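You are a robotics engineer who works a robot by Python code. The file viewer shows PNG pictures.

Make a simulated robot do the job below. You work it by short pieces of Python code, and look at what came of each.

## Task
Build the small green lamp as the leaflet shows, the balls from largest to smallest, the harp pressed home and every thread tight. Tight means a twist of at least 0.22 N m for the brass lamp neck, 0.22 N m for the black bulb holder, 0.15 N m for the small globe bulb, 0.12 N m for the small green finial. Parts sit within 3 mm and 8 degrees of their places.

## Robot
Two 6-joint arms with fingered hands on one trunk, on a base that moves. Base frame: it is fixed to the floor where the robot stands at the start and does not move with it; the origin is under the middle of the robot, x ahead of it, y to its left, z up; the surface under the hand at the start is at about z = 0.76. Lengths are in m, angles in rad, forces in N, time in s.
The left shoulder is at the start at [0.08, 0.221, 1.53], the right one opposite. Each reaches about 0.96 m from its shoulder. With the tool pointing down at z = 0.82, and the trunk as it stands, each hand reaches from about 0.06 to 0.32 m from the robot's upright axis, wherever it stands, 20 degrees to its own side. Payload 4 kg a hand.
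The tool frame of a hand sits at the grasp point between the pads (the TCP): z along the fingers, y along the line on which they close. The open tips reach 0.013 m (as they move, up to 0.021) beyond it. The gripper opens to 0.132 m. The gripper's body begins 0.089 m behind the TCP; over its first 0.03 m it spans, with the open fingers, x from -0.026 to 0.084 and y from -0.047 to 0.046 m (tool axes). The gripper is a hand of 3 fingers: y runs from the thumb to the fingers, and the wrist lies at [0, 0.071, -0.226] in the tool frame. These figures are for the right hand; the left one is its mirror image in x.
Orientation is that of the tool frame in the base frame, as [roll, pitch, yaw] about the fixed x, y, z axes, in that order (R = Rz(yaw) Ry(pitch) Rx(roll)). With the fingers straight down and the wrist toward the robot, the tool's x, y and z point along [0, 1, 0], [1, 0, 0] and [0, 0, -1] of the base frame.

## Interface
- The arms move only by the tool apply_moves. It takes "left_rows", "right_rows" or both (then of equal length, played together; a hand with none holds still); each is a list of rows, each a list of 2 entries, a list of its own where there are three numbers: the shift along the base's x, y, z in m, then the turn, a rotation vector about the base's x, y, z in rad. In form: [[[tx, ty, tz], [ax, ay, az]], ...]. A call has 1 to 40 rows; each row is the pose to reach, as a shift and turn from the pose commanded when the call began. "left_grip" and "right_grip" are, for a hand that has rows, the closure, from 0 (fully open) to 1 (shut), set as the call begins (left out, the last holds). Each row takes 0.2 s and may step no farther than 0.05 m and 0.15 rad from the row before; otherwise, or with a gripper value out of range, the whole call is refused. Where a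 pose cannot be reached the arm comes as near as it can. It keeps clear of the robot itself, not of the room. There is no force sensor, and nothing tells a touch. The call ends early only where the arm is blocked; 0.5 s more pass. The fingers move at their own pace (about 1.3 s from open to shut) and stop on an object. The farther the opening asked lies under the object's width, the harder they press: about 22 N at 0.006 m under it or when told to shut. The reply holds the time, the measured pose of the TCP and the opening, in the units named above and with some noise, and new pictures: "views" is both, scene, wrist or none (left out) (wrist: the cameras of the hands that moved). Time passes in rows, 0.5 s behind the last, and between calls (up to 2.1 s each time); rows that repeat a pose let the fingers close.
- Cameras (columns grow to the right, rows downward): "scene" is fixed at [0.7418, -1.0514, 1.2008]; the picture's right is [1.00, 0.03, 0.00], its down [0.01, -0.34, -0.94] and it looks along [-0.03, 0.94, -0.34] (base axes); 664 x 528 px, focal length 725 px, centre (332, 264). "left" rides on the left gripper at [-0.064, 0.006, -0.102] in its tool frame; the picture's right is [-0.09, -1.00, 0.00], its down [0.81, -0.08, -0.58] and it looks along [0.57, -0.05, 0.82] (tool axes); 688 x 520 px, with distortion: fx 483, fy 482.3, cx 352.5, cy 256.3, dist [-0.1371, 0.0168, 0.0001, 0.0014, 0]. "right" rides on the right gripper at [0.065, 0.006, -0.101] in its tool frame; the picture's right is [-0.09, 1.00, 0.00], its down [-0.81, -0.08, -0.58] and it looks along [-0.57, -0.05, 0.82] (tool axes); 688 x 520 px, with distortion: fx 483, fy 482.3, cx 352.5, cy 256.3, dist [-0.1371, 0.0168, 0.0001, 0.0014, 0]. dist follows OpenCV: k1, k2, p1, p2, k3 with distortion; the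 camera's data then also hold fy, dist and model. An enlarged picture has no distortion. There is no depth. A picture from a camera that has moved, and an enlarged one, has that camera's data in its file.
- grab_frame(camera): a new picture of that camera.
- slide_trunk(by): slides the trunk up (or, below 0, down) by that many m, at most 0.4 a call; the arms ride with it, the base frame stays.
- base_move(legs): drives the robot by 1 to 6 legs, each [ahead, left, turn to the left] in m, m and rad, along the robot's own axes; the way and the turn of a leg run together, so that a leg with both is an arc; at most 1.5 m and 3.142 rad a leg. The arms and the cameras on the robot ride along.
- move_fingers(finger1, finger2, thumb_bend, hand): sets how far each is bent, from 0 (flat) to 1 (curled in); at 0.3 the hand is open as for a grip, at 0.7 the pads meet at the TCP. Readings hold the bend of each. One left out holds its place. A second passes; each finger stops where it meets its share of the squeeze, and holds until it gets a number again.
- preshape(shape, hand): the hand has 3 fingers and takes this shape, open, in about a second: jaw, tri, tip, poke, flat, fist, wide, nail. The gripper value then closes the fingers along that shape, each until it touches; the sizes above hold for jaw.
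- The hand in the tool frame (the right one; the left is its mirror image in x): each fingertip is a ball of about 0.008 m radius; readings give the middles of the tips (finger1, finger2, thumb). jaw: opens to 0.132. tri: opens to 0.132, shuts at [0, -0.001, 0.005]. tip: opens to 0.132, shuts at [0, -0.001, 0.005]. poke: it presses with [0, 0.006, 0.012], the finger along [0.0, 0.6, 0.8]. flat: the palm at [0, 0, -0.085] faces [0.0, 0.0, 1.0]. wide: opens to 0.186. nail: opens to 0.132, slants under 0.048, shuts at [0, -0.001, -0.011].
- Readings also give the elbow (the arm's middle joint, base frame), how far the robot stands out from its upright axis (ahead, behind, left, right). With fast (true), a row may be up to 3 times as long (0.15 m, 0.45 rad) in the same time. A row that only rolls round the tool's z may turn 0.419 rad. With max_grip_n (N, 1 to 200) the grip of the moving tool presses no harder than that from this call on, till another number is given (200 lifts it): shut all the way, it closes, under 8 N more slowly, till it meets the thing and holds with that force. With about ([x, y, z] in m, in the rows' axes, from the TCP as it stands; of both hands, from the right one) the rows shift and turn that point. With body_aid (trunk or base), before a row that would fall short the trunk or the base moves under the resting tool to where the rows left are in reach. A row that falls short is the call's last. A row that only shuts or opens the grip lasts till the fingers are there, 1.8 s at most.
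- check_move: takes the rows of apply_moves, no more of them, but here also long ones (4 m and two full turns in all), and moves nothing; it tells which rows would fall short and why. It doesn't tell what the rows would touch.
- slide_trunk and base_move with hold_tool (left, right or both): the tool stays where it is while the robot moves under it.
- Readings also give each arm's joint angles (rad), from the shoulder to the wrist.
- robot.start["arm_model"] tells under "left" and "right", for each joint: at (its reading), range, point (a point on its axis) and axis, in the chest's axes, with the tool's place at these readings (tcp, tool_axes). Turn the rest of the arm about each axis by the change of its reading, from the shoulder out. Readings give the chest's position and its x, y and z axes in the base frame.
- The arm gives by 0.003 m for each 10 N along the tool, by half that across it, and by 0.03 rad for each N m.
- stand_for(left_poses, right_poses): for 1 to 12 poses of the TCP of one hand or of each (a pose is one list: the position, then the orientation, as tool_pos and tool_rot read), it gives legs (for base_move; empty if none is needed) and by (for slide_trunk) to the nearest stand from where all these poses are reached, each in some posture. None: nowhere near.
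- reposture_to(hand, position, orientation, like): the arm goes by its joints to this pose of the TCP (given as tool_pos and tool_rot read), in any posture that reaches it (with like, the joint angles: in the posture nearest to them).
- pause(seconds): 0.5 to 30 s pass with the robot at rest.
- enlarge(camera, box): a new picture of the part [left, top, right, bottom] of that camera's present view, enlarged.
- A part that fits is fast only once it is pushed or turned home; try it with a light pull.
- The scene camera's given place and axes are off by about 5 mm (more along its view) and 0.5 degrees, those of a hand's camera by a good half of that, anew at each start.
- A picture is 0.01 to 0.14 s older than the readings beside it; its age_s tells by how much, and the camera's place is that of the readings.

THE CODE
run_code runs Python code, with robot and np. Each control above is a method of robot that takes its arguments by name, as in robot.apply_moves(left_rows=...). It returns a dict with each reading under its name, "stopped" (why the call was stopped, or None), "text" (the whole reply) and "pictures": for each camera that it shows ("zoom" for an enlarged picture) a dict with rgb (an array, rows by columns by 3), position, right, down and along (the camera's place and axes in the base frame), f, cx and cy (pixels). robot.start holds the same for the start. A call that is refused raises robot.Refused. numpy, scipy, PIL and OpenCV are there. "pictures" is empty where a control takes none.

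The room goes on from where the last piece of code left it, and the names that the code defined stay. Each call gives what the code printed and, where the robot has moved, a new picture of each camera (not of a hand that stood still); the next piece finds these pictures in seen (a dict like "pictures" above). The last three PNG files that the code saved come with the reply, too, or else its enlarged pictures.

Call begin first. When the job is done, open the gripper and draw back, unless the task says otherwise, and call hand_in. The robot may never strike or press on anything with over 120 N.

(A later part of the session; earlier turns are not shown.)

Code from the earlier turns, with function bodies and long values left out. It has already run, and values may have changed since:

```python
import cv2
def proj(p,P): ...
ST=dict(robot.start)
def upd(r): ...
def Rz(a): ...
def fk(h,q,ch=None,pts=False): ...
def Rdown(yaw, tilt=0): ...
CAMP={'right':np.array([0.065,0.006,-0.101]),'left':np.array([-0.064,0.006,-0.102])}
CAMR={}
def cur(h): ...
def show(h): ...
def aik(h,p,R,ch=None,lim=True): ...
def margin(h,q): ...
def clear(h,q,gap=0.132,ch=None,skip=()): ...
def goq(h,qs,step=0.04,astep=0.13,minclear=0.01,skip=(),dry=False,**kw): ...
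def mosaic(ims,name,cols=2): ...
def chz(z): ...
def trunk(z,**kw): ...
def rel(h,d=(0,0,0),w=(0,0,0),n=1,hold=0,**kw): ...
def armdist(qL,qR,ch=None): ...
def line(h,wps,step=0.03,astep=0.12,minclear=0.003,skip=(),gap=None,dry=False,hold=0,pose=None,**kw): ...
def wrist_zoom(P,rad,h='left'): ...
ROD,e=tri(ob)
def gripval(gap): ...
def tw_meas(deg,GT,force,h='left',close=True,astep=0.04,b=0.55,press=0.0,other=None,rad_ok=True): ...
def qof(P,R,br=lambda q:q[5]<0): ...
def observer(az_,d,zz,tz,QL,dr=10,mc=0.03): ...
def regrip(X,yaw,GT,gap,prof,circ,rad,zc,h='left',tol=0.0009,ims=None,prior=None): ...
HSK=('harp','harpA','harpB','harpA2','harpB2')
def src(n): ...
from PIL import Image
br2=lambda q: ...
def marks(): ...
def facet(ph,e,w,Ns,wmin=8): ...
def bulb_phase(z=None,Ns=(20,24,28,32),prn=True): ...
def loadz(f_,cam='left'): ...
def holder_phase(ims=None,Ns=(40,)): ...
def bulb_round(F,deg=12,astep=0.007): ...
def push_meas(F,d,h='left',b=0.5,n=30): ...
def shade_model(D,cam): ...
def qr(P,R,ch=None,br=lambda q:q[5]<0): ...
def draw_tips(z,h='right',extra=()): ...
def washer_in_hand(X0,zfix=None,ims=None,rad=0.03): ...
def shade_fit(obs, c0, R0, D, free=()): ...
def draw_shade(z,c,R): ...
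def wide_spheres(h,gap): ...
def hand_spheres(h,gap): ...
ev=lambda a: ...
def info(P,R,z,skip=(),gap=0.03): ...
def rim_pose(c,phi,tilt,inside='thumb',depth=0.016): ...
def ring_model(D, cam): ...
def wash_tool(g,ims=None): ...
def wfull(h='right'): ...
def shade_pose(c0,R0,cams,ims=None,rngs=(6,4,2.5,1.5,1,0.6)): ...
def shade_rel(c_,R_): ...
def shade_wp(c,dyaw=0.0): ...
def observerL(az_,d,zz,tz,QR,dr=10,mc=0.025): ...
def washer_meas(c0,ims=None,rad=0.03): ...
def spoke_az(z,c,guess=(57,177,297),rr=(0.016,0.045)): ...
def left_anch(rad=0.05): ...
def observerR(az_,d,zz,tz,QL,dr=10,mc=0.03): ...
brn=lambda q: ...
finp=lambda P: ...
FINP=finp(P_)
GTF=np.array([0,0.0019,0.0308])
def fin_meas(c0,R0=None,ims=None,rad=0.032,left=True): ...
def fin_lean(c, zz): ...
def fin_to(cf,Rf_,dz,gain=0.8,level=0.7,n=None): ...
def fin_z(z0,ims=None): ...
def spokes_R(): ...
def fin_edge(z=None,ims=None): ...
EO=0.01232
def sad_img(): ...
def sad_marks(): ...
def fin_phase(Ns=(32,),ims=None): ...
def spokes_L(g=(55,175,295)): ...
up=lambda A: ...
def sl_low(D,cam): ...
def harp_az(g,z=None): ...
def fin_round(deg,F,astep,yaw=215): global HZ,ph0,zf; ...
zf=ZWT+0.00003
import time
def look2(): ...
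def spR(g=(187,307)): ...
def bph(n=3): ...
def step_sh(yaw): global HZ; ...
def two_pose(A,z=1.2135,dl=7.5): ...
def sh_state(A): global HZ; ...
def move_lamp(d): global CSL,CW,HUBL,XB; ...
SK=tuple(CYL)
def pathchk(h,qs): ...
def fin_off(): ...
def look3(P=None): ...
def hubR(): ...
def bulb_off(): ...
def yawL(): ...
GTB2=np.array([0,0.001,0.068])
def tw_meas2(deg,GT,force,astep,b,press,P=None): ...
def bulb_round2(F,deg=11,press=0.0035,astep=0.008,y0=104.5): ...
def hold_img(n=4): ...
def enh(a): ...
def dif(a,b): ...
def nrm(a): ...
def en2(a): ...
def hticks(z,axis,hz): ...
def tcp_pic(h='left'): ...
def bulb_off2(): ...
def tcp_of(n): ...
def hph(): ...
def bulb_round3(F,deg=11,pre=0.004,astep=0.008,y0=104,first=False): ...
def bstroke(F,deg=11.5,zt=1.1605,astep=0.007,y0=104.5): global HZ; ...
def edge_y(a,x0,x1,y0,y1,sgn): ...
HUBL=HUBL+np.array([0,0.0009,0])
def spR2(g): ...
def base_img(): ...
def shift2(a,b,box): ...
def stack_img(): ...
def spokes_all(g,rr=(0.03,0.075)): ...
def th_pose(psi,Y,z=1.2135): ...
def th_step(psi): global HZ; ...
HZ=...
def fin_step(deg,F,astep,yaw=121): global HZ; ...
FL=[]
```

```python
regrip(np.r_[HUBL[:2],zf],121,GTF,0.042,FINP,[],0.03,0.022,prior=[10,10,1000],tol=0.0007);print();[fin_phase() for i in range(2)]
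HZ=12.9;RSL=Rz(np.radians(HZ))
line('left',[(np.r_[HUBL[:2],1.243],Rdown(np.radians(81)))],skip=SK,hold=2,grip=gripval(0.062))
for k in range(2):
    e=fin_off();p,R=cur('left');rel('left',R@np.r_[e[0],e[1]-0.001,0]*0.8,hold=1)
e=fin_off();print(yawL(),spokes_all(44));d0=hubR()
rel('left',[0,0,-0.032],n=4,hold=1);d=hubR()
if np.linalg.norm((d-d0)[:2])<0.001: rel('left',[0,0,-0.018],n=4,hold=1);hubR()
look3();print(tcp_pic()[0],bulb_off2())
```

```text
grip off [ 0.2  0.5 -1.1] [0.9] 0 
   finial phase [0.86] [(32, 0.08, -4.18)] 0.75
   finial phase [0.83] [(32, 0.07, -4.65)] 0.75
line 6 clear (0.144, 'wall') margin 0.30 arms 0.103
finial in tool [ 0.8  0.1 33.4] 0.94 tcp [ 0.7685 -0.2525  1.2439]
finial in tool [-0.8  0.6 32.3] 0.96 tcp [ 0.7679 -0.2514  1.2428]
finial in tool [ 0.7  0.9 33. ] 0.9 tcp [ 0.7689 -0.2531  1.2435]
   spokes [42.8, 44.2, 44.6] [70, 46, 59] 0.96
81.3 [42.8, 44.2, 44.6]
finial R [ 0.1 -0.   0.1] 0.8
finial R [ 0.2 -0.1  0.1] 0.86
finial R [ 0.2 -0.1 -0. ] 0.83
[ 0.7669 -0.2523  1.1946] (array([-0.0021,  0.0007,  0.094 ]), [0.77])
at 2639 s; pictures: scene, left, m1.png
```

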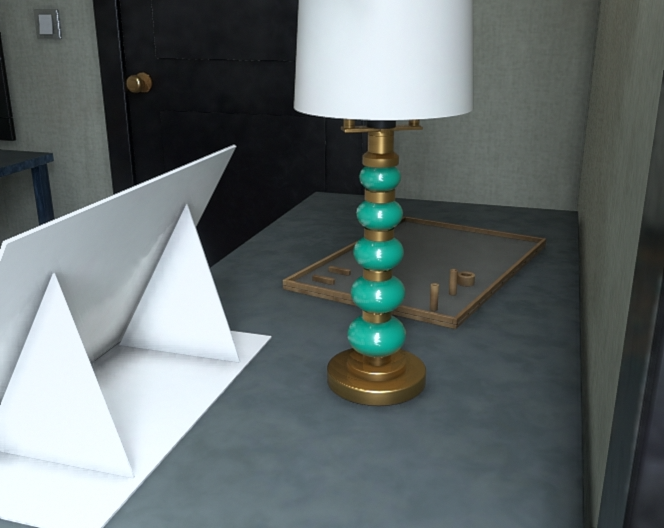

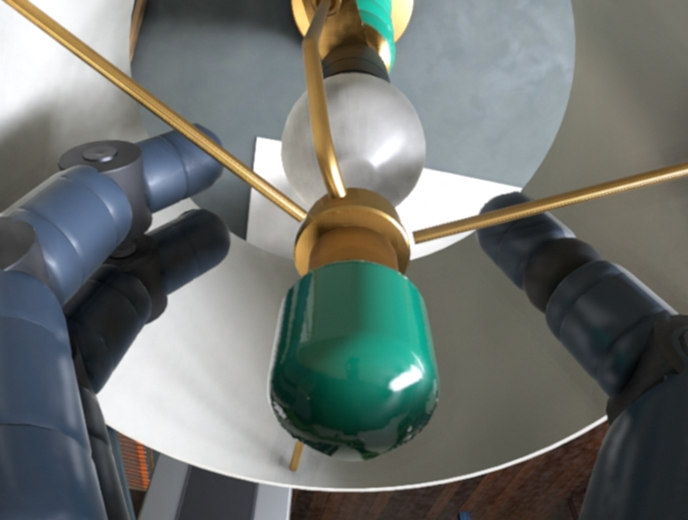

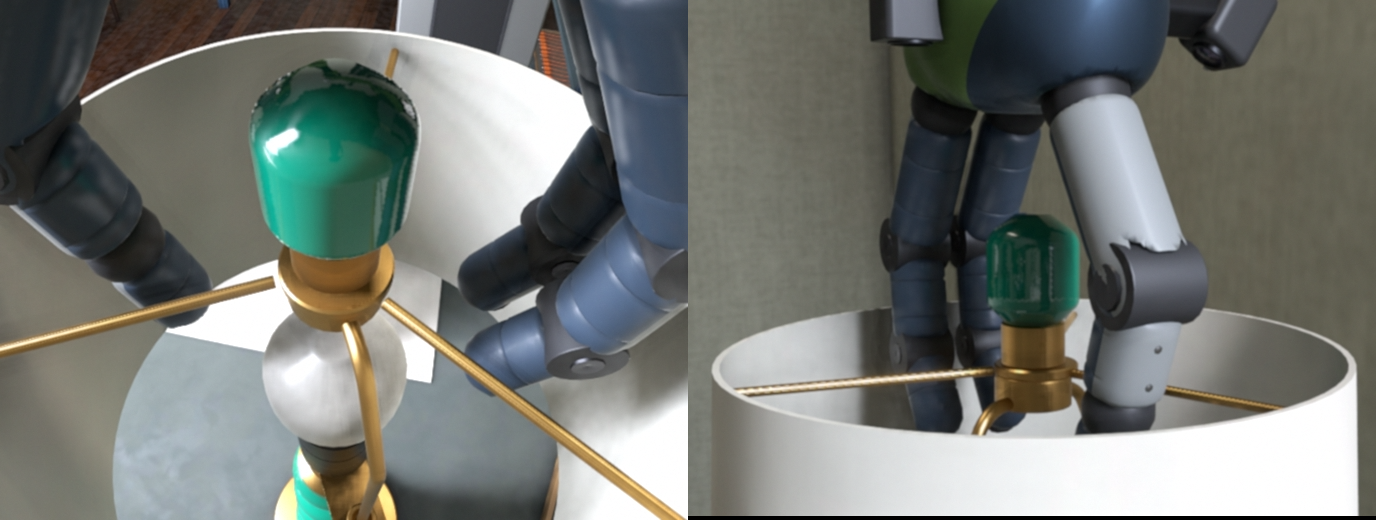

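```python
e,inl=bulb_off2();p,R=tcp_pic();rel('left',R@np.r_[e[0],e[1]-0.0008,0]*0.7,hold=1)
p,R=tcp_pic();rel('left',[0,0,1.1705-p[2]],n=5,hold=1);hubR()
e,inl=bulb_off2();p,R=tcp_pic();print(e,inl,p);rel('left',R@np.r_[e[0],e[1]-0.0008,0]*0.8,hold=1)
p,R=tcp_pic();rel('left',w=[0,0,np.radians(86)-np.arctan2(R[1,1],R[0,1])],n=2,hold=1,about=(R@GTB2).tolist());hubR()
print([bulb_phase(Ns=(32,),prn=False) for i in range(2)])
LOG=[];bstroke(200,deg=11,y0=86);hubR();print(spokes_all(44))
```

```text
finial R [ 0.1 -0.1 -0.2] 0.82
[0.0012 0.0012 0.0717] [0.8] [ 0.77   -0.2527  1.1718]
finial R [-0.  -0.  -0.1] 0.8
[[(32, 0.23, -5.62)], [(32, 0.23, -5.62)]]
spring [-0.003  -0.0016 -0.0155] later [ 0.0002 -0.0013 -0.0115] -> 0.52 / 0.38 Nm gap 0.0326
   harp az 13.1 (dx -0.39 mm, 0.46)
   z 1.1618 turned 2.3
finial R [ 0.4 -0.6 -1.3] 0.8
   spokes [42.0, 30.4, 45.6] [58, 2, 44] 0.34
[42.0, 30.4, 45.6]
at 2657 s; pictures: scene, left, m1.png
```

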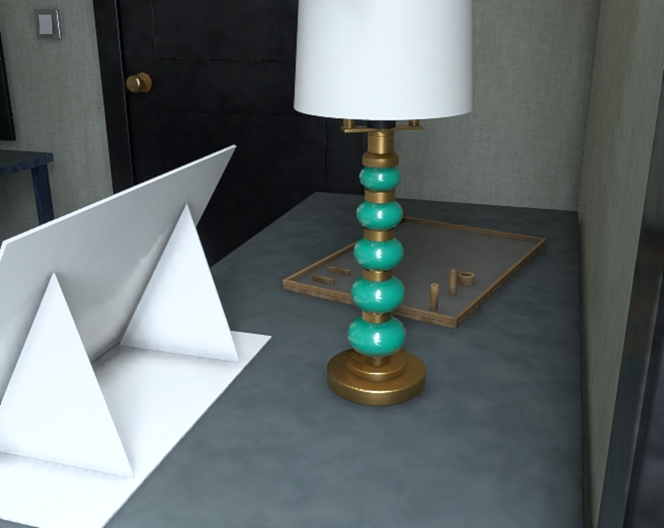

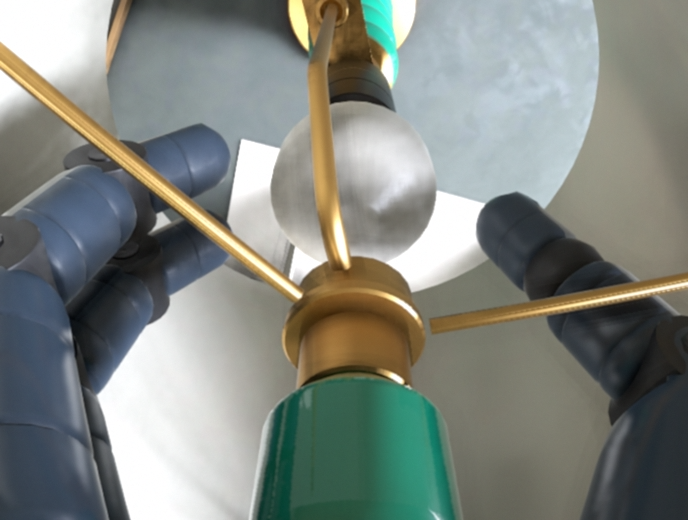

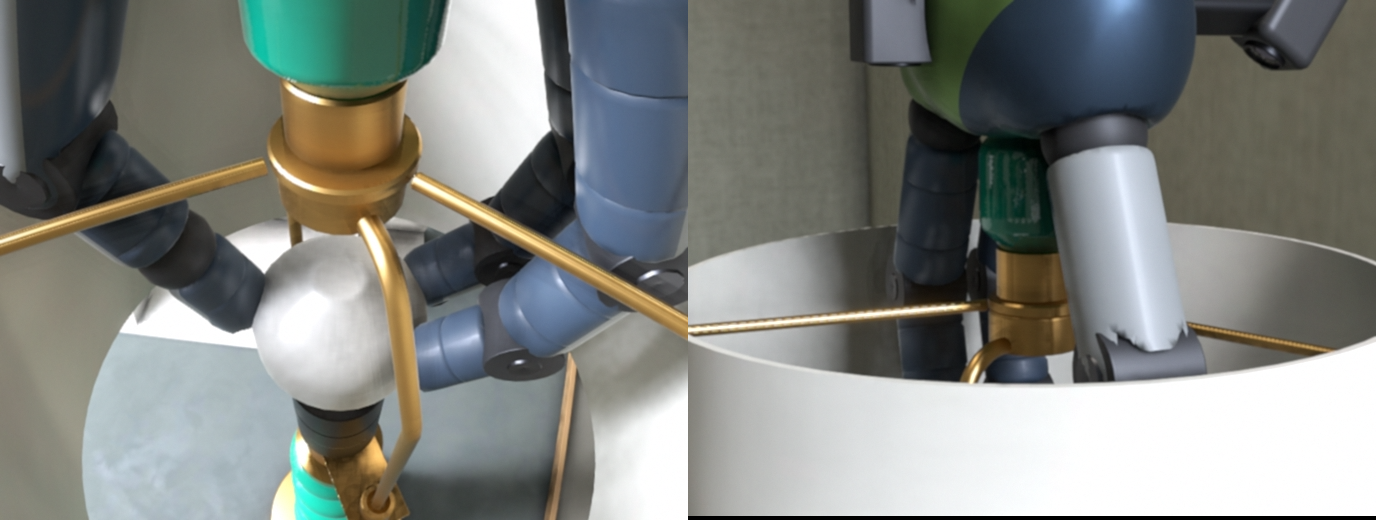

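```python
t0=time.time()
for i in range(10):
    t=bstroke(200,deg=11,y0=86)
    if len(LOG)>1 and max(LOG[-1][2],LOG[-2][2])<0.8: break
    if time.time()-t0>420: break
print([(float(a[1]),float(a[2]),float(a[3])) for a in LOG],time.time()-t0); hubR()
```

```text
spring [-0.0011  0.0017 -0.0177] later [-0.0009  0.0019 -0.0164] -> 0.59 / 0.55 Nm gap 0.0344
   harp az 13.1 (dx -0.39 mm, 0.46)
   z 1.1609 turned 2.2
spring [-0.0001  0.0048 -0.0196] later [ 0.0001  0.0046 -0.0167] -> 0.65 / 0.56 Nm gap 0.0333
   harp az 12.9 (dx -0.47 mm, 0.46)
   z 1.1629 turned 2.8
spring [ 0.0006  0.0006 -0.0159] later [ 0.0003  0.0011 -0.0135] -> 0.53 / 0.45 Nm gap 0.0333
   harp az 12.9 (dx -0.39 mm, 0.46)
   z 1.1624 turned 2.4
spring [ 0.0002  0.0006 -0.0148] later [-0.0004  0.001  -0.0129] -> 0.49 / 0.43 Nm gap 0.0329
   harp az 12.9 (dx -0.39 mm, 0.46)
   z 1.1627 turned 2.3
spring [-0.0023 -0.0021 -0.0111] later [-0.0024 -0.0018 -0.0107] -> 0.37 / 0.36 Nm gap 0.0339
   harp az 12.8 (dx -0.39 mm, 0.47)
   z 1.1635 turned 1.8
spring [-0.0032 -0.0041 -0.017 ] later [-0.0032 -0.0042 -0.0151] -> 0.57 / 0.50 Nm gap 0.0338
   harp az 12.7 (dx -0.39 mm, 0.46)
   z 1.1634 turned 1.8
spring [ 0.0047 -0.0003 -0.0203] later [ 0.0063  0.0007 -0.0168] -> 0.68 / 0.56 Nm gap 0.0326
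   harp az 12.3 (dx -0.70 mm, 0.47)
   z 1.1623 turned 3.2
[(0.52, 2.3, 13.1), (0.59, 2.2, 13.1), (0.65, 2.8, 12.9), (0.53, 2.4, 12.9), (0.49, 2.3, 12.9), (0.37, 1.8, 12.8), (0.57, 1.8, 12.7), (0.68, 3.2, 12.3)] 476.66643714904785
finial R [ 0.2 -0.4 -0.7] 0.73
at 2750 s; pictures: scene, m1.png
```

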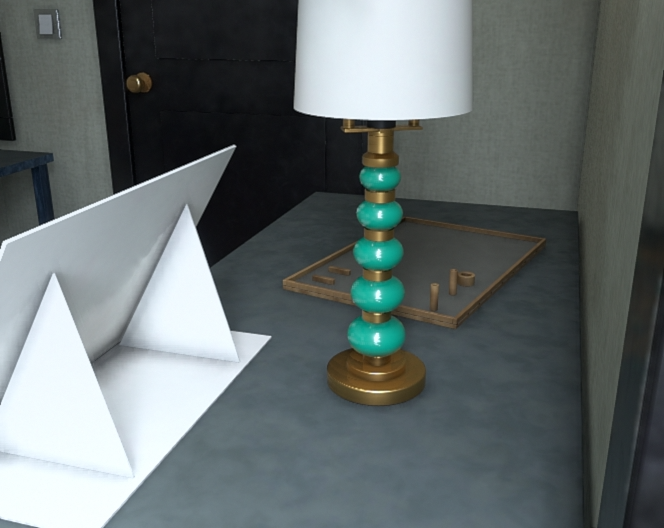

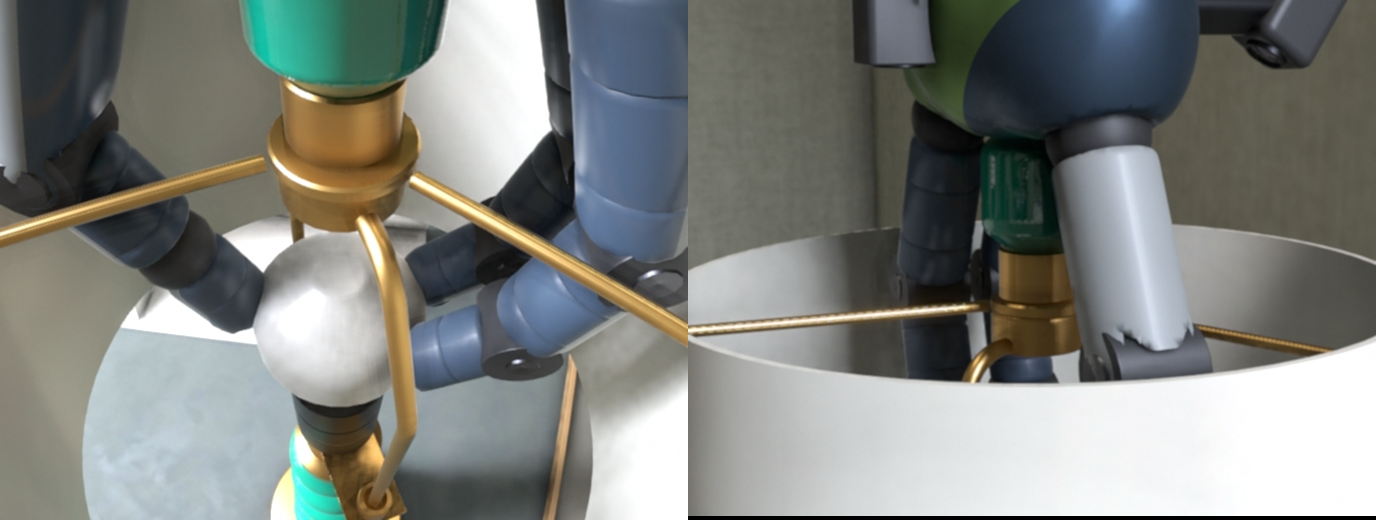

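```python
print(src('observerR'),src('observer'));print(cur('right'),CAMR['right'],CAMP['right'])
p,R=cur('right');cam=p+R@CAMP['right'];print(cam,(R@CAMR['right'])[:,2])
def cam_pose_R(az,dist,zc,el=0):
    C=np.r_[ROD[:2],zc]+dist*ev(az);al=-ev(az)*np.cos(np.radians(el))-np.array([0,0,np.sin(np.radians(el))]);rt=np.cross([0,0,1],al);rt/=np.linalg.norm(rt);dn=np.cross(al,rt)
    Rt=np.array([rt,dn,al]).T@CAMR['right'].T;return C-Rt@CAMP['right'],Rt
for az_ in (232,245):
  for dist in (0.25,0.28):
    P,Rt=cam_pose_R(az_,dist,1.0695);q=qr(P,Rt);print(az_,dist,P,Rt[:,2],q, None if q is None else (clear('right',q,0.132),margin('right',q),armdist(ST['left_joint angles'],q)))
```

```text
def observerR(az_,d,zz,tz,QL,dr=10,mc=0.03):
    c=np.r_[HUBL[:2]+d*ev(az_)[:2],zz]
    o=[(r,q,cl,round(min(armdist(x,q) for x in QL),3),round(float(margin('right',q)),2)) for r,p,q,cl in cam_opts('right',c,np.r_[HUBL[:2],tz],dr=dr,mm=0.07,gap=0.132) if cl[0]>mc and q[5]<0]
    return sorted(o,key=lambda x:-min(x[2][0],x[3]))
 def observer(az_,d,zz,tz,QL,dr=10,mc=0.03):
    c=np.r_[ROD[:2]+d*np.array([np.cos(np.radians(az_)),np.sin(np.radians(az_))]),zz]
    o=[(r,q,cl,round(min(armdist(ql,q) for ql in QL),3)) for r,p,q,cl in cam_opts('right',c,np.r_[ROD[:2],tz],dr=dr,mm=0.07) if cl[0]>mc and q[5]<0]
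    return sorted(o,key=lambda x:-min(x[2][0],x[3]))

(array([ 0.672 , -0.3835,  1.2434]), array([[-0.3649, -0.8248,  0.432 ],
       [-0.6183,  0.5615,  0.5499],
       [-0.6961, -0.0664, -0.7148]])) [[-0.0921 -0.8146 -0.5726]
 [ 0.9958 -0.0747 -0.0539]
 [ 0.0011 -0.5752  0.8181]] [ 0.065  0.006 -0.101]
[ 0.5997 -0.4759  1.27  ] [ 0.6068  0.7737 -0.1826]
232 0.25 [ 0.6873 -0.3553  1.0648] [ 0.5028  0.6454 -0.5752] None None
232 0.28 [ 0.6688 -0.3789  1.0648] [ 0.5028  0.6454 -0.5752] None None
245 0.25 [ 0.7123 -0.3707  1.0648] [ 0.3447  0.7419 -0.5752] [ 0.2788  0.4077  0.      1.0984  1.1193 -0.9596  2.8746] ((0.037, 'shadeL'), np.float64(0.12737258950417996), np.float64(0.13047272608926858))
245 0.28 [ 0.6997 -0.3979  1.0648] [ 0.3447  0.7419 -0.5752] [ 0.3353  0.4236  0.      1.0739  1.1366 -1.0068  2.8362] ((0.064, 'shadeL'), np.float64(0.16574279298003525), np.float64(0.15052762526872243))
at 2750 s; pictures: none, as the robot has not moved
```

```python
QL=[np.array(ST['left_joint angles'])]
for az_ in (225,235):
  for dist in (0.25,0.28):
    o=[x for x in observer(az_,dist,1.0695,1.0695,QL) if x[1][6]<0]
    for x in o[:3]: print(az_,dist,x[0],x[1].round(2),x[2],x[3],round(margin('right',x[1]),2))
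```

```text
225 0.25 -170 [ 0.22  0.14  0.    1.5   0.72 -0.82 -2.77] (0.037, 'shadeL') 0.139 0.23
225 0.25 -160 [ 0.24  0.21  0.    1.44  0.68 -0.95 -2.64] (0.035, 'shadeL') 0.136 0.36
225 0.25 -150 [ 0.25  0.27  0.    1.35  0.68 -1.08 -2.54] (0.033, 'shadeL') 0.128 0.46
225 0.28 -160 [ 0.3   0.19  0.    1.46  0.72 -1.   -2.69] (0.041, 'board') 0.157 0.31
225 0.28 -150 [ 0.31  0.25  0.    1.38  0.7  -1.12 -2.58] (0.041, 'board') 0.149 0.42
225 0.28 -140 [ 0.32  0.32  0.    1.27  0.7  -1.23 -2.5 ] (0.041, 'board') 0.141 0.51
235 0.25 -160 [ 0.26  0.37  0.    1.21  0.82 -1.04 -2.87] (0.035, 'shadeL') 0.131 0.13
235 0.25 -150 [ 0.27  0.44  0.    1.1   0.78 -1.14 -2.76] (0.033, 'shadeL') 0.122 0.24
235 0.28 -160 [ 0.32  0.36  0.    1.22  0.84 -1.09 -2.91] (0.062, 'shadeL') 0.152 0.09
235 0.28 -150 [ 0.32  0.44  0.    1.11  0.79 -1.19 -2.8 ] (0.06, 'shadeL') 0.144 0.2
235 0.28 -140 [ 0.32  0.53  0.    0.96  0.76 -1.27 -2.71] (0.057, 'shadeL') 0.136 0.29
at 2750 s; pictures: none, as the robot has not moved
```

```python
QOBS=np.array(ST['right_joint angles'])
o=[x for x in observer(235,0.27,1.0695,1.0695,QL) if x[1][6]<0 and x[0]==-150][0];QLOW=o[1]
o2=[x for x in observer(235,0.30,1.17,1.15,QL) if x[1][6]<0 and x[0]==-150][0]
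pathchk('right',[o2[1],QLOW]);goq('right',[o2[1],QLOW],minclear=0.025);upd(robot.pause(seconds=0.6))
z=wrist_zoom(np.r_[ROD[:2],1.06],0.06,'right');print(z['position'])
def upright(z):
    ang=np.degrees(np.arctan2(z['right'][2],-z['down'][2]));h,w=z['rgb'].shape[:2]
    return cv2.warpAffine(z['rgb'],cv2.getRotationMatrix2D((w/2,h/2),ang,1.0),(w,h),flags=cv2.INTER_CUBIC)
z2=wrist_zoom(np.r_[ROD[:2],1.069],0.022,'right')
mosaic([upright(z),upright(z2)],'m1.png',2)
```

```text
8 (0.051, 'shadeL') 0.22 0.098
rows 8 clear (0.051, 'shadeL') margin 0.216
right pos [ 0.6796 -0.3742  1.0646] rot [ 2.415  0.851 -2.707] gap 0.1318 q [ 0.305  0.429  0.     1.127  0.789 -1.183 -2.777] t 2752.9
[ 0.6107 -0.4808  1.0696]
at 2753 s; pictures: scene, right, m1.png
```

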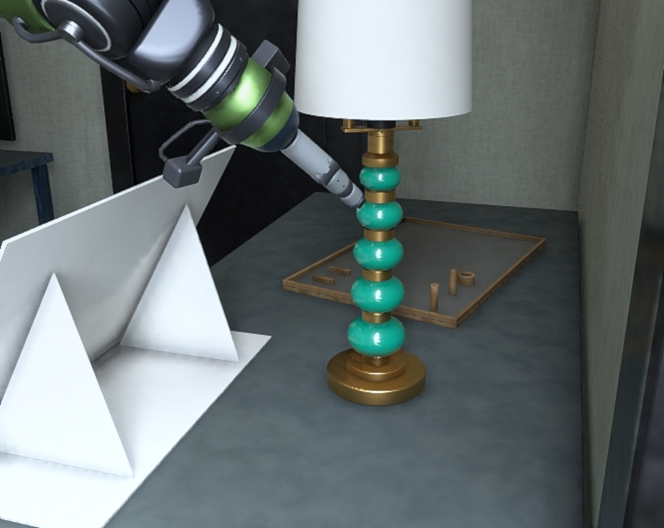

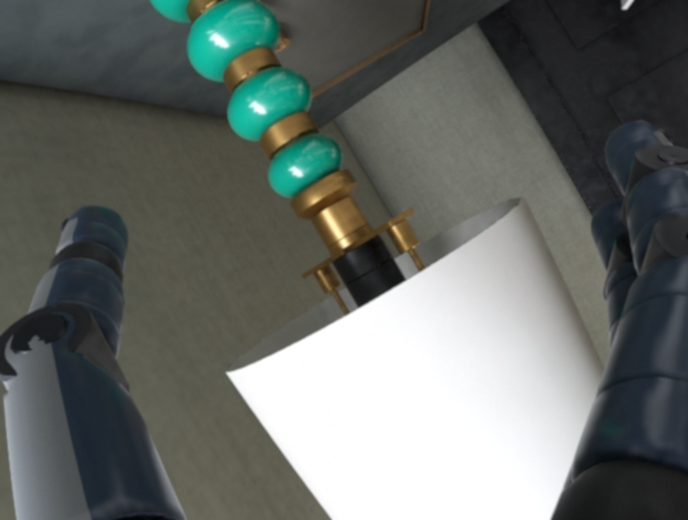

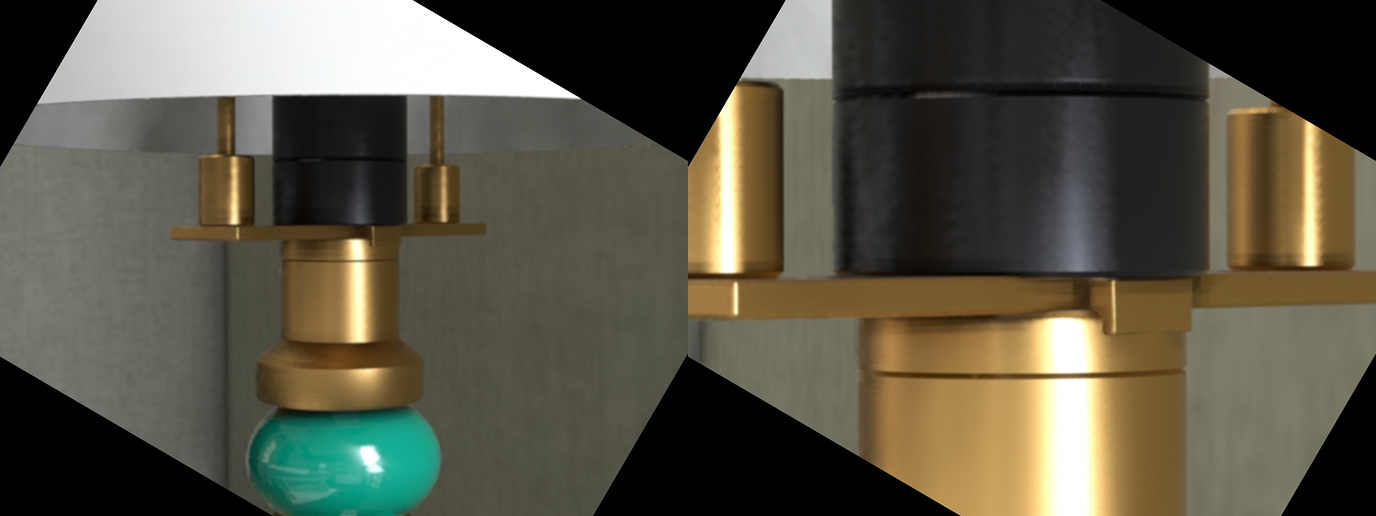

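```python
zs_=[wrist_zoom(np.r_[ROD[:2],1.069],0.02,'right') for i in range(4)]
z=zs_[0];z['rgb']=np.mean([x['rgb'].astype(float) for x in zs_],0).astype(np.uint8)
u=upright(z);c=u[200:360,110:580];c=np.clip(255*(c/220.)**0.6,0,255).astype(np.uint8)
Image.fromarray(cv2.resize(c,None,fx=2.9,fy=5.8,interpolation=cv2.INTER_CUBIC)).save('m1.png');print(z['f'],np.linalg.norm(z['position'][:2]-ROD[:2]))
```

```text
3269.9 0.27640264545184606
at 2753 s; pictures: m1.png
```

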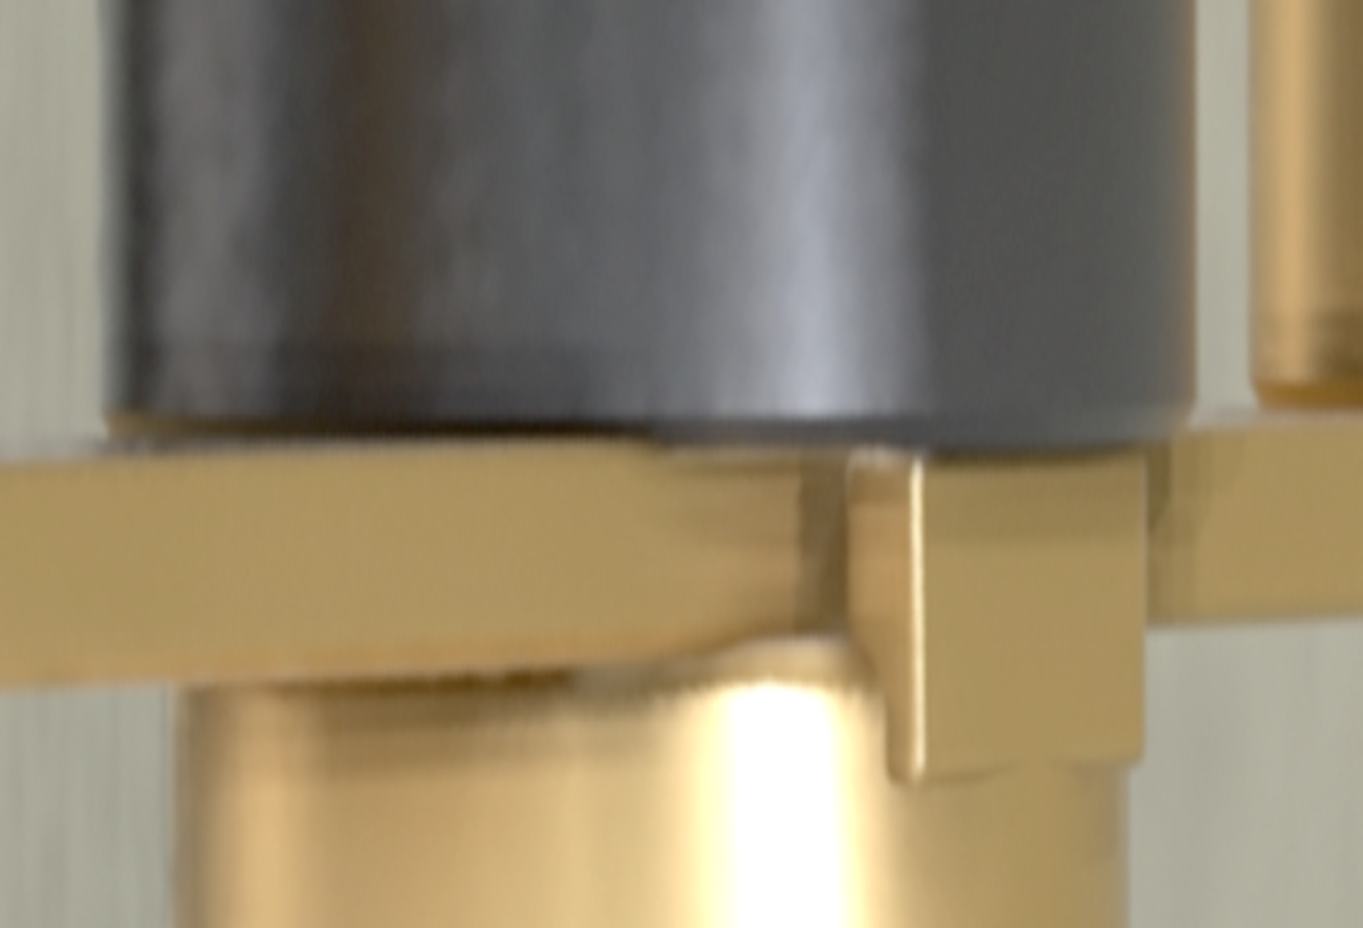

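```python
z=wrist_zoom(np.r_[ROD[:2],1.052],0.03,'right');im=z['rgb'].copy();lat=ev(235+90)
for r_,zz in [(0.0135,1.0685),(0.0135,1.0445),(0.0193,1.039),(0.0193,1.030),(0.0158,1.0715)]:
    for s in(1,-1):
        u_=proj(z,(np.r_[ROD[:2],zz]+s*r_*lat)[None])[0];cv2.circle(im,(int(u_[0]),int(u_[1])),2,(255,0,0),-1)
Image.fromarray(cv2.resize(upright(dict(z,rgb=im)),None,fx=1.8,fy=1.8,interpolation=cv2.INTER_CUBIC)).save('m1.png')
def side_pose(h,al,beta=5,roll=12,zt=1.051,back=0.0):
    zt_=-ev(al)*np.cos(np.radians(beta))+np.array([0,0,np.sin(np.radians(beta))]);y0=ev(al-90) if h=='right' else ev(al+90);up_=np.cross(zt_,y0);up_*=np.sign(up_[2])
    y=y0*np.cos(np.radians(roll))-up_*np.sin(np.radians(roll));R=np.c_[np.cross(y,zt_),y,zt_]
    return np.r_[ROD[:2],zt]-(0.005+back)*zt_,R
LSK=('rod','stack','neck','slA','slB','holderL','bulbL','shadeL','finL')+HSK
for h,als in (('right',(255,270,285)),('left',(75,90,105))):
    for al in als:
        for back in (0,0.11):
            P,R=side_pose(h,al,back=back)
            print(h,al,back,[(q.round(2).tolist(),round(float(margin(h,q)),2),clear(h,q,0.07,skip=LSK)) for q in aik(h,P,R)])
```

```text
Traceback (most recent call last):
  File "code416", line 4, in <module>
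    u_=proj(z,(np.r_[ROD[:2],zz]+s*r_*lat)[None])[0];cv2.circle(im,(int(u_[0]),int(u_[1])),2,(255,0,0),-1)
                                                                        ~~^^^
IndexError: invalid index to scalar variable.
at 2753 s; pictures: 5838_zoom.png
```

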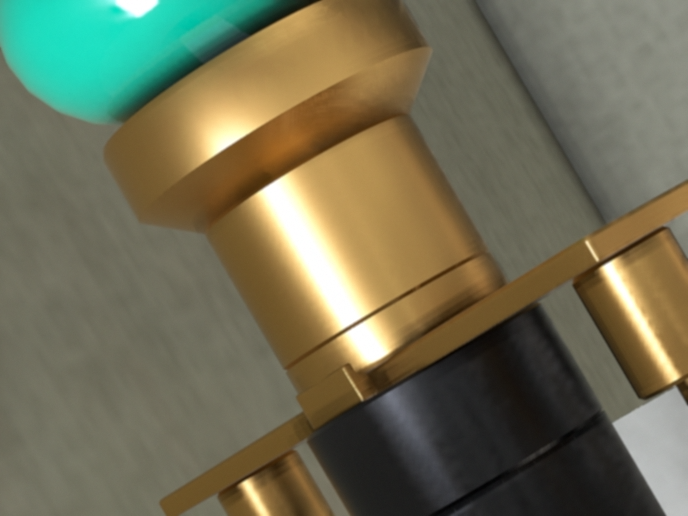

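```python
im=z['rgb'].copy()
for r_,zz in [(0.0135,1.0685),(0.0135,1.0445),(0.0193,1.039),(0.0193,1.030),(0.0158,1.0715)]:
    for s in(1,-1):
        u_=np.ravel(proj(z,np.r_[ROD[:2],zz]+s*r_*lat));cv2.circle(im,(int(u_[0]),int(u_[1])),2,(255,0,0),-1)
Image.fromarray(cv2.resize(upright(dict(z,rgb=im)),None,fx=1.8,fy=1.8,interpolation=cv2.INTER_CUBIC)).save('m1.png')
def side_pose(h,al,beta=5,roll=12,zt=1.051,back=0.0):
    zt_=-ev(al)*np.cos(np.radians(beta))+np.array([0,0,np.sin(np.radians(beta))]);y0=ev(al-90) if h=='right' else ev(al+90);up_=np.cross(zt_,y0);up_*=np.sign(up_[2])
    y=y0*np.cos(np.radians(roll))-up_*np.sin(np.radians(roll));R=np.c_[np.cross(y,zt_),y,zt_]
    return np.r_[ROD[:2],zt]-(0.005+back)*zt_,R
LSK=('rod','stack','neck','slA','slB','holderL','bulbL','shadeL','finL')+HSK
for h,als in (('right',(255,270,285)),('left',(75,90,105))):
    for al in als:
        for back in (0,0.11):
            P,R=side_pose(h,al,back=back)
            print(h,al,back,[(q.round(2).tolist(),round(float(margin(h,q)),2),clear(h,q,0.07,skip=LSK)) for q in aik(h,P,R)])
```

```text
right 255 0 []
right 255 0.11 []
right 270 0 []
right 270 0.11 []
right 285 0 []
right 285 0.11 []
left 75 0 []
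left 75 0.11 []
left 90 0 []
left 90 0.11 []
left 105 0 []
left 105 0.11 [([-0.07, 0.21, 0.0, 0.81, 2.79, -0.79, 1.77], 0.07, (0.049, 'board')), ([-0.07, 0.21, 0.0, 0.81, -0.35, 0.79, -1.37], 0.77, (0.049, 'board'))]
at 2753 s; pictures: m1.png
```

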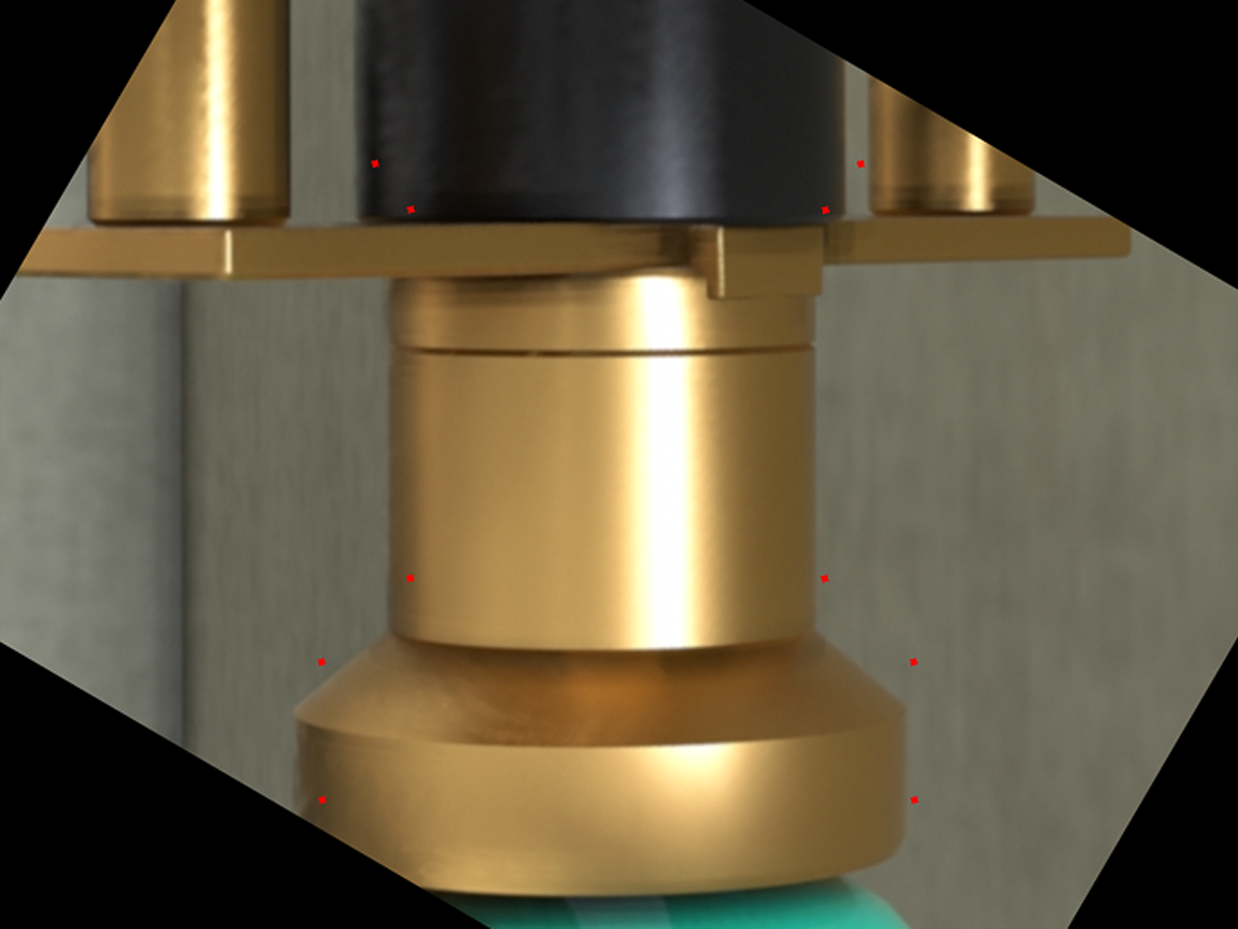

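```python
for cz in (1.30,1.38,1.46):
  for h,als in (('right',(260,285)),('left',(80,105))):
    for al in als:
        for back in (0,0.11):
            P,R=side_pose(h,al,zt=1.0478,back=back)
            print(cz,h,al,back,[(q.round(2).tolist(),round(float(margin(h,q)),2),clear(h,q,0.07,chz(cz),skip=LSK)) for q in aik(h,P,R,chz(cz))])
```

```text
1.3 right 260 0 [([0.13, 0.58, 0.0, 1.12, -1.41, 1.1, -0.06], 0.91, (-0.055, 'board'))]
1.3 right 260 0.11 [([0.3, 0.71, 0.0, 0.86, 1.78, -1.29, 2.98], 0.02, (-0.055, 'board')), ([0.3, 0.71, 0.0, 0.86, -1.36, 1.29, -0.16], 0.72, (-0.055, 'board'))]
1.3 right 285 0 []
1.3 right 285 0.11 []
1.3 left 80 0 [([-0.12, 0.42, 0.0, 1.38, -1.54, 0.63, 0.0], 1.19, (0.104, 'board'))]
1.3 left 80 0.11 [([0.09, 0.38, 0.0, 1.41, -1.5, 0.84, 0.01], 1.15, (0.122, 'board'))]
1.3 left 105 0 [([-0.27, 0.23, 0.0, 1.66, 0.48, -0.13, -2.14], 0.86, (0.03, 'board')), ([-0.27, 0.23, 0.0, 1.66, -2.66, 0.13, 1.0], 0.2, (0.03, 'board'))]
1.3 left 105 0.11 [([-0.07, 0.03, 0.0, 1.87, 1.11, -0.28, -2.72], 0.28, (0.049, 'board')), ([-0.07, 0.03, 0.0, 1.87, -2.03, 0.28, 0.42], 0.69, (0.048, 'board'))]
1.38 right 260 0 [([0.13, 0.61, 0.0, 0.83, 1.85, -1.15, 2.8], 0.2, (-0.036, 'board')), ([0.13, 0.61, 0.0, 0.83, -1.29, 1.15, -0.34], 0.8, (-0.036, 'board'))]
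1.38 right 260 0.11 []
1.38 right 285 0 []
1.38 right 285 0.11 []
1.38 left 80 0 [([-0.12, 0.42, 0.0, 1.14, 1.91, -0.68, 2.77], 0.23, (0.104, 'board')), ([-0.12, 0.42, 0.0, 1.14, -1.24, 0.68, -0.37], 1.11, (0.104, 'board'))]
1.38 left 80 0.11 [([0.09, 0.38, 0.0, 1.18, 1.85, -0.88, 2.85], 0.15, (0.122, 'board')), ([0.09, 0.38, 0.0, 1.18, -1.29, 0.88, -0.29], 1.13, (0.122, 'board'))]
1.38 left 105 0 [([-0.27, 0.21, 0.0, 1.45, 2.67, -0.13, 1.94], 0.19, (0.03, 'board')), ([-0.27, 0.21, 0.0, 1.45, -0.47, 0.13, -1.2], 1.11, (0.03, 'board'))]
1.38 left 105 0.11 [([-0.07, 0.01, 0.0, 1.66, 1.96, -0.27, 2.69], 0.31, (0.049, 'board')), ([-0.07, 0.01, 0.0, 1.66, -1.18, 0.27, -0.45], 0.9, (0.049, 'board'))]
1.46 right 260 0 []
1.46 right 260 0.11 []
1.46 right 285 0 []
1.46 right 285 0.11 []
1.46 left 80 0 [([-0.12, 0.5, 0.0, 0.77, 2.19, -0.81, 2.39], 0.62, (0.105, 'board')), ([-0.12, 0.5, 0.0, 0.77, -0.95, 0.81, -0.76], 0.74, (0.105, 'board'))]
1.46 left 80 0.11 [([0.09, 0.46, 0.0, 0.81, 2.05, -0.98, 2.51], 0.49, (0.122, 'board')), ([0.09, 0.46, 0.0, 0.81, -1.09, 0.98, -0.63], 0.77, (0.122, 'board'))]
1.46 left 105 0 [([-0.27, 0.24, 0.0, 1.17, -0.16, 0.37, -1.51], 1.13, (0.03, 'board'))]
1.46 left 105 0.11 [([-0.07, 0.04, 0.0, 1.4, 2.49, -0.42, 2.12], 0.37, (0.048, 'board')), ([-0.07, 0.04, 0.0, 1.4, -0.65, 0.42, -1.02], 1.17, (0.049, 'board'))]
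at 2753 s; pictures: none, as the robot has not moved
```

```python
goq('right',[o2[1],QOBS],minclear=0.025)
HZ=harp_az(12.5)
p,R=tcp_pic();rel('left',w=[0,0,np.radians(80.5)-np.arctan2(R[1,1],R[0,1])],n=2,hold=1,about=(R@GTB2).tolist())
e,inl=bulb_off2();p,R=tcp_pic();print(e,p);rel('left',R@np.r_[e[0],e[1]-0.0008,0]*0.8,hold=1)
rel('left',[0,0,0.035],n=7,hold=1);hubR()
rel('left',[0,0,0.036],n=5,hold=1);hubR();HZ=harp_az(HZ);print(spokes_all(43));fin_off()
rel('left',[0,0,0.08],n=4,hold=1);look2();show('left');show('right')
```

```text
rows 8 clear (0.06, 'shadeL') margin 0.28
right pos [ 0.6749 -0.3802  1.2428] rot [-3.047  0.769 -2.097] gap 0.1318 q [ 0.258  0.312  0.     1.881  0.548 -1.286 -2.717] t 2755.7
   harp az 12.3 (dx -0.70 mm, 0.47)
[-0.0003 -0.0007  0.0702] [ 0.7696 -0.2496  1.1695]
finial R [ 0.2 -0.1  0.3] 0.79
finial R [ 0.1 -0.   0.4] 0.87
   harp az 12.3 (dx -0.70 mm, 0.48)
   spokes [42.0, 43.4, 43.6] [70, 44, 59] 0.92
[42.0, 43.4, 43.6]
finial in tool [ 1.8  1.5 30.6] 0.9 tcp [ 0.769  -0.2532  1.2411]
left pos [ 0.767  -0.253   1.3216] rot [-3.141 -0.002  2.981] gap 0.0628 q [-0.333  0.977  0.     1.155  0.625 -1.738  2.264] t 2761.6
right pos [ 0.6747 -0.3803  1.2426] rot [-3.048  0.772 -2.098] gap 0.1318 q [ 0.258  0.312  0.     1.881  0.55  -1.288 -2.717] t 2761.6
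at 2762 s; pictures: scene, right, left, m1.png
```

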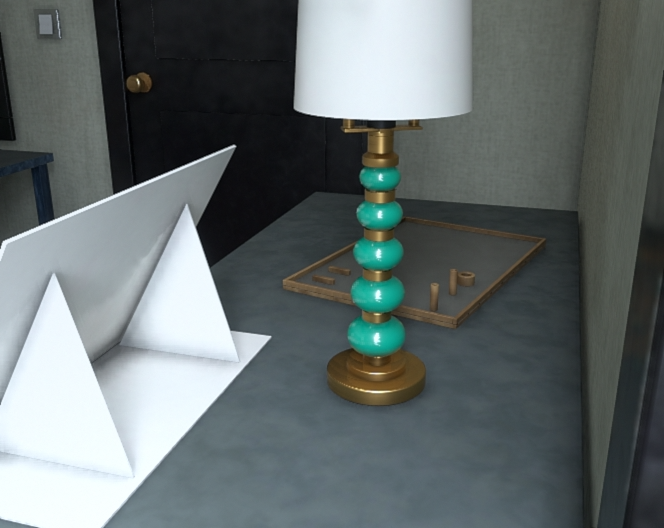

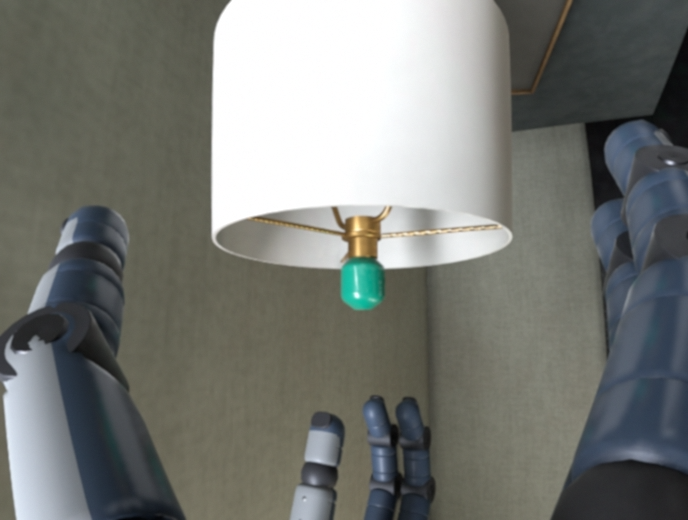

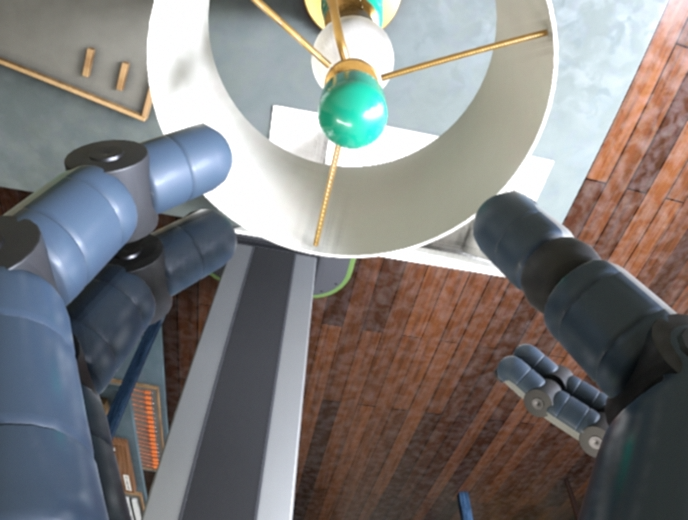

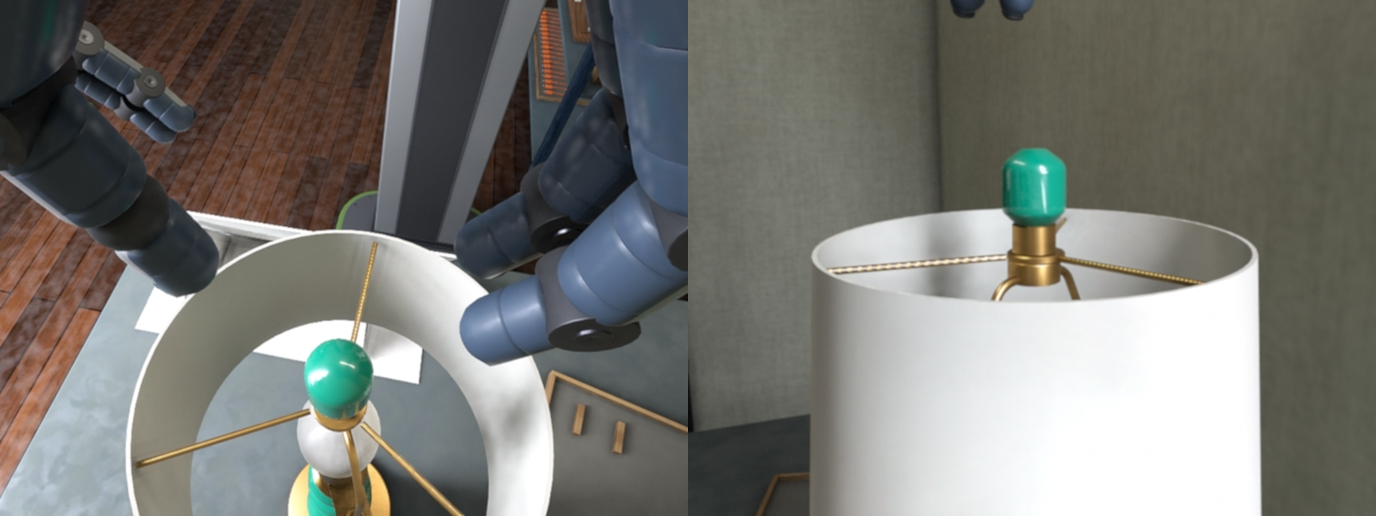

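```python
CZ=1.46;dz=ST['chest position'][2]-CZ
def qL(P,R,ch=None):
    s=[q for q in aik('left',P,R,ch) if q[5]<0];return s[0] if s else None
P,R=side_pose('left',88,zt=1.0478,back=0.17);q2=qL(P,R,chz(CZ))
q1=qof(np.r_[HUBL[:2]+[0.0,0.2],1.32],Rdown(np.radians(85)),br2)
print(q1,q2);pathchk('left',[q1,q2])
for cz in np.linspace(ST['chest position'][2],CZ,4): print(clear('left',q2,0.07,chz(cz)),clear('right',np.array(ST['right_joint angles']),0.132,chz(cz)))
for al in (72,84,96):
    P,R=side_pose('left',al,zt=1.0478);q=qL(P,R,chz(CZ));print(al,q,margin('left',q),clear('left',q,0.06,chz(CZ),skip=LSK))
```

```text
None [ 0.191   0.2705  0.      1.0811  2.0175 -0.9111  2.5834]
398 (nan, 'table') nan nan
(0.068, 'shadeL') (0.072, 'shadeL')
(0.068, 'shadeL') (0.066, 'shadeL')
(0.068, 'shadeL') (0.066, 'shadeL')
(0.068, 'shadeL') (0.066, 'shadeL')
72 [-0.0897  0.6871  0.      0.4373  2.1558 -1.0228  2.3421] 0.4023818811093558 (0.117, 'board')
84 [-0.1326  0.4407  0.      0.8697  2.2338 -0.7221  2.3575] 0.6285076101486173 (0.095, 'board')
96 [-0.2008  0.3072  0.      1.0742  2.5091 -0.4812  2.1013] 0.35324074619649126 (0.061, 'board')
at 2762 s; pictures: none, as the robot has not moved
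```

```python
q1=np.array(ST['left_joint angles']);q1[0]=0.15
print(fk('left',q1)[0],fk('left',q2)[0]);pathchk('left',[q1,q2])
```

```text
[0.91   0.0365 1.324 ] [ 0.7735 -0.0789  1.1496]
26 (0.039, 'shadeL') 0.27 0.164
at 2762 s; pictures: none, as the robot has not moved
```

```python
goq('left',[q1,q2],minclear=0.03)
trunk(CZ);show('left');show('right')
QL=[qL(*side_pose('left',al,zt=1.0478,back=b)) for al in (72,96) for b in (0,0.1)]
for az_ in (225,235,245):
    o=[x for x in observer(az_,0.28,1.066,1.055,QL) if x[1][6]<0]
    for x in o[:2]: print(az_,x[0],x[1].round(2),x[2],x[3],round(margin('right',x[1]),2))
```

```text
rows 26 clear (0.039, 'shadeL') margin 0.269
left pos [ 0.7781 -0.081   1.1479] rot [-1.175 -1.338  2.72 ] gap 0.0625 q [ 0.182  0.278  0.     1.068  2.035 -0.909  2.559] t 2768.0
left (0.064, 'shadeL')
right (0.065, 'shadeL')
None [0.117, 0.0012, 1.4618]
left pos [ 0.7779 -0.0812  1.0309] rot [-1.175 -1.338  2.72 ] gap 0.0625 q [ 0.182  0.279  0.     1.061  2.039 -0.913  2.553] t 2770.0
right pos [ 0.6738 -0.381   1.1275] rot [-3.046  0.77  -2.097] gap 0.1318 q [ 0.258  0.311  0.     1.876  0.55  -1.281 -2.721] t 2770.0
Traceback (most recent call last):
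  File "code30", line 7, in armdist
    a,ra=body('left',qL,ST['left_finger_gap'],ch);b,rb=body('right',qR,ST['right_finger_gap'],ch)
         ~~~~^^^^^^^^^^^^^^^^^^^^^^^^^^^^^^^^^^^^
  File "code8", line 55, in body
    p,R,P=fk(h,q,ch,True);c,r=hand_spheres(h,gap)
          ~~^^^^^^^^^^^^^
  File "code3", line 25, in fk
    c,C=ch or chest();o=fk_chest(h,q,pts)
                        ~~~~~~~~^^^^^^^^^
  File "code8", line 11, in fk_chest
    g=G[h];R=np.eye(3);t=np.zeros(3);P=[];d=np.array(q)[JI]-g['at']
                                            ~~~~~~~~~~~^^^^
IndexError: too many indices for array: array is 0-dimensional, but 1 were indexed
at 2770 s; pictures: scene, right, left
```

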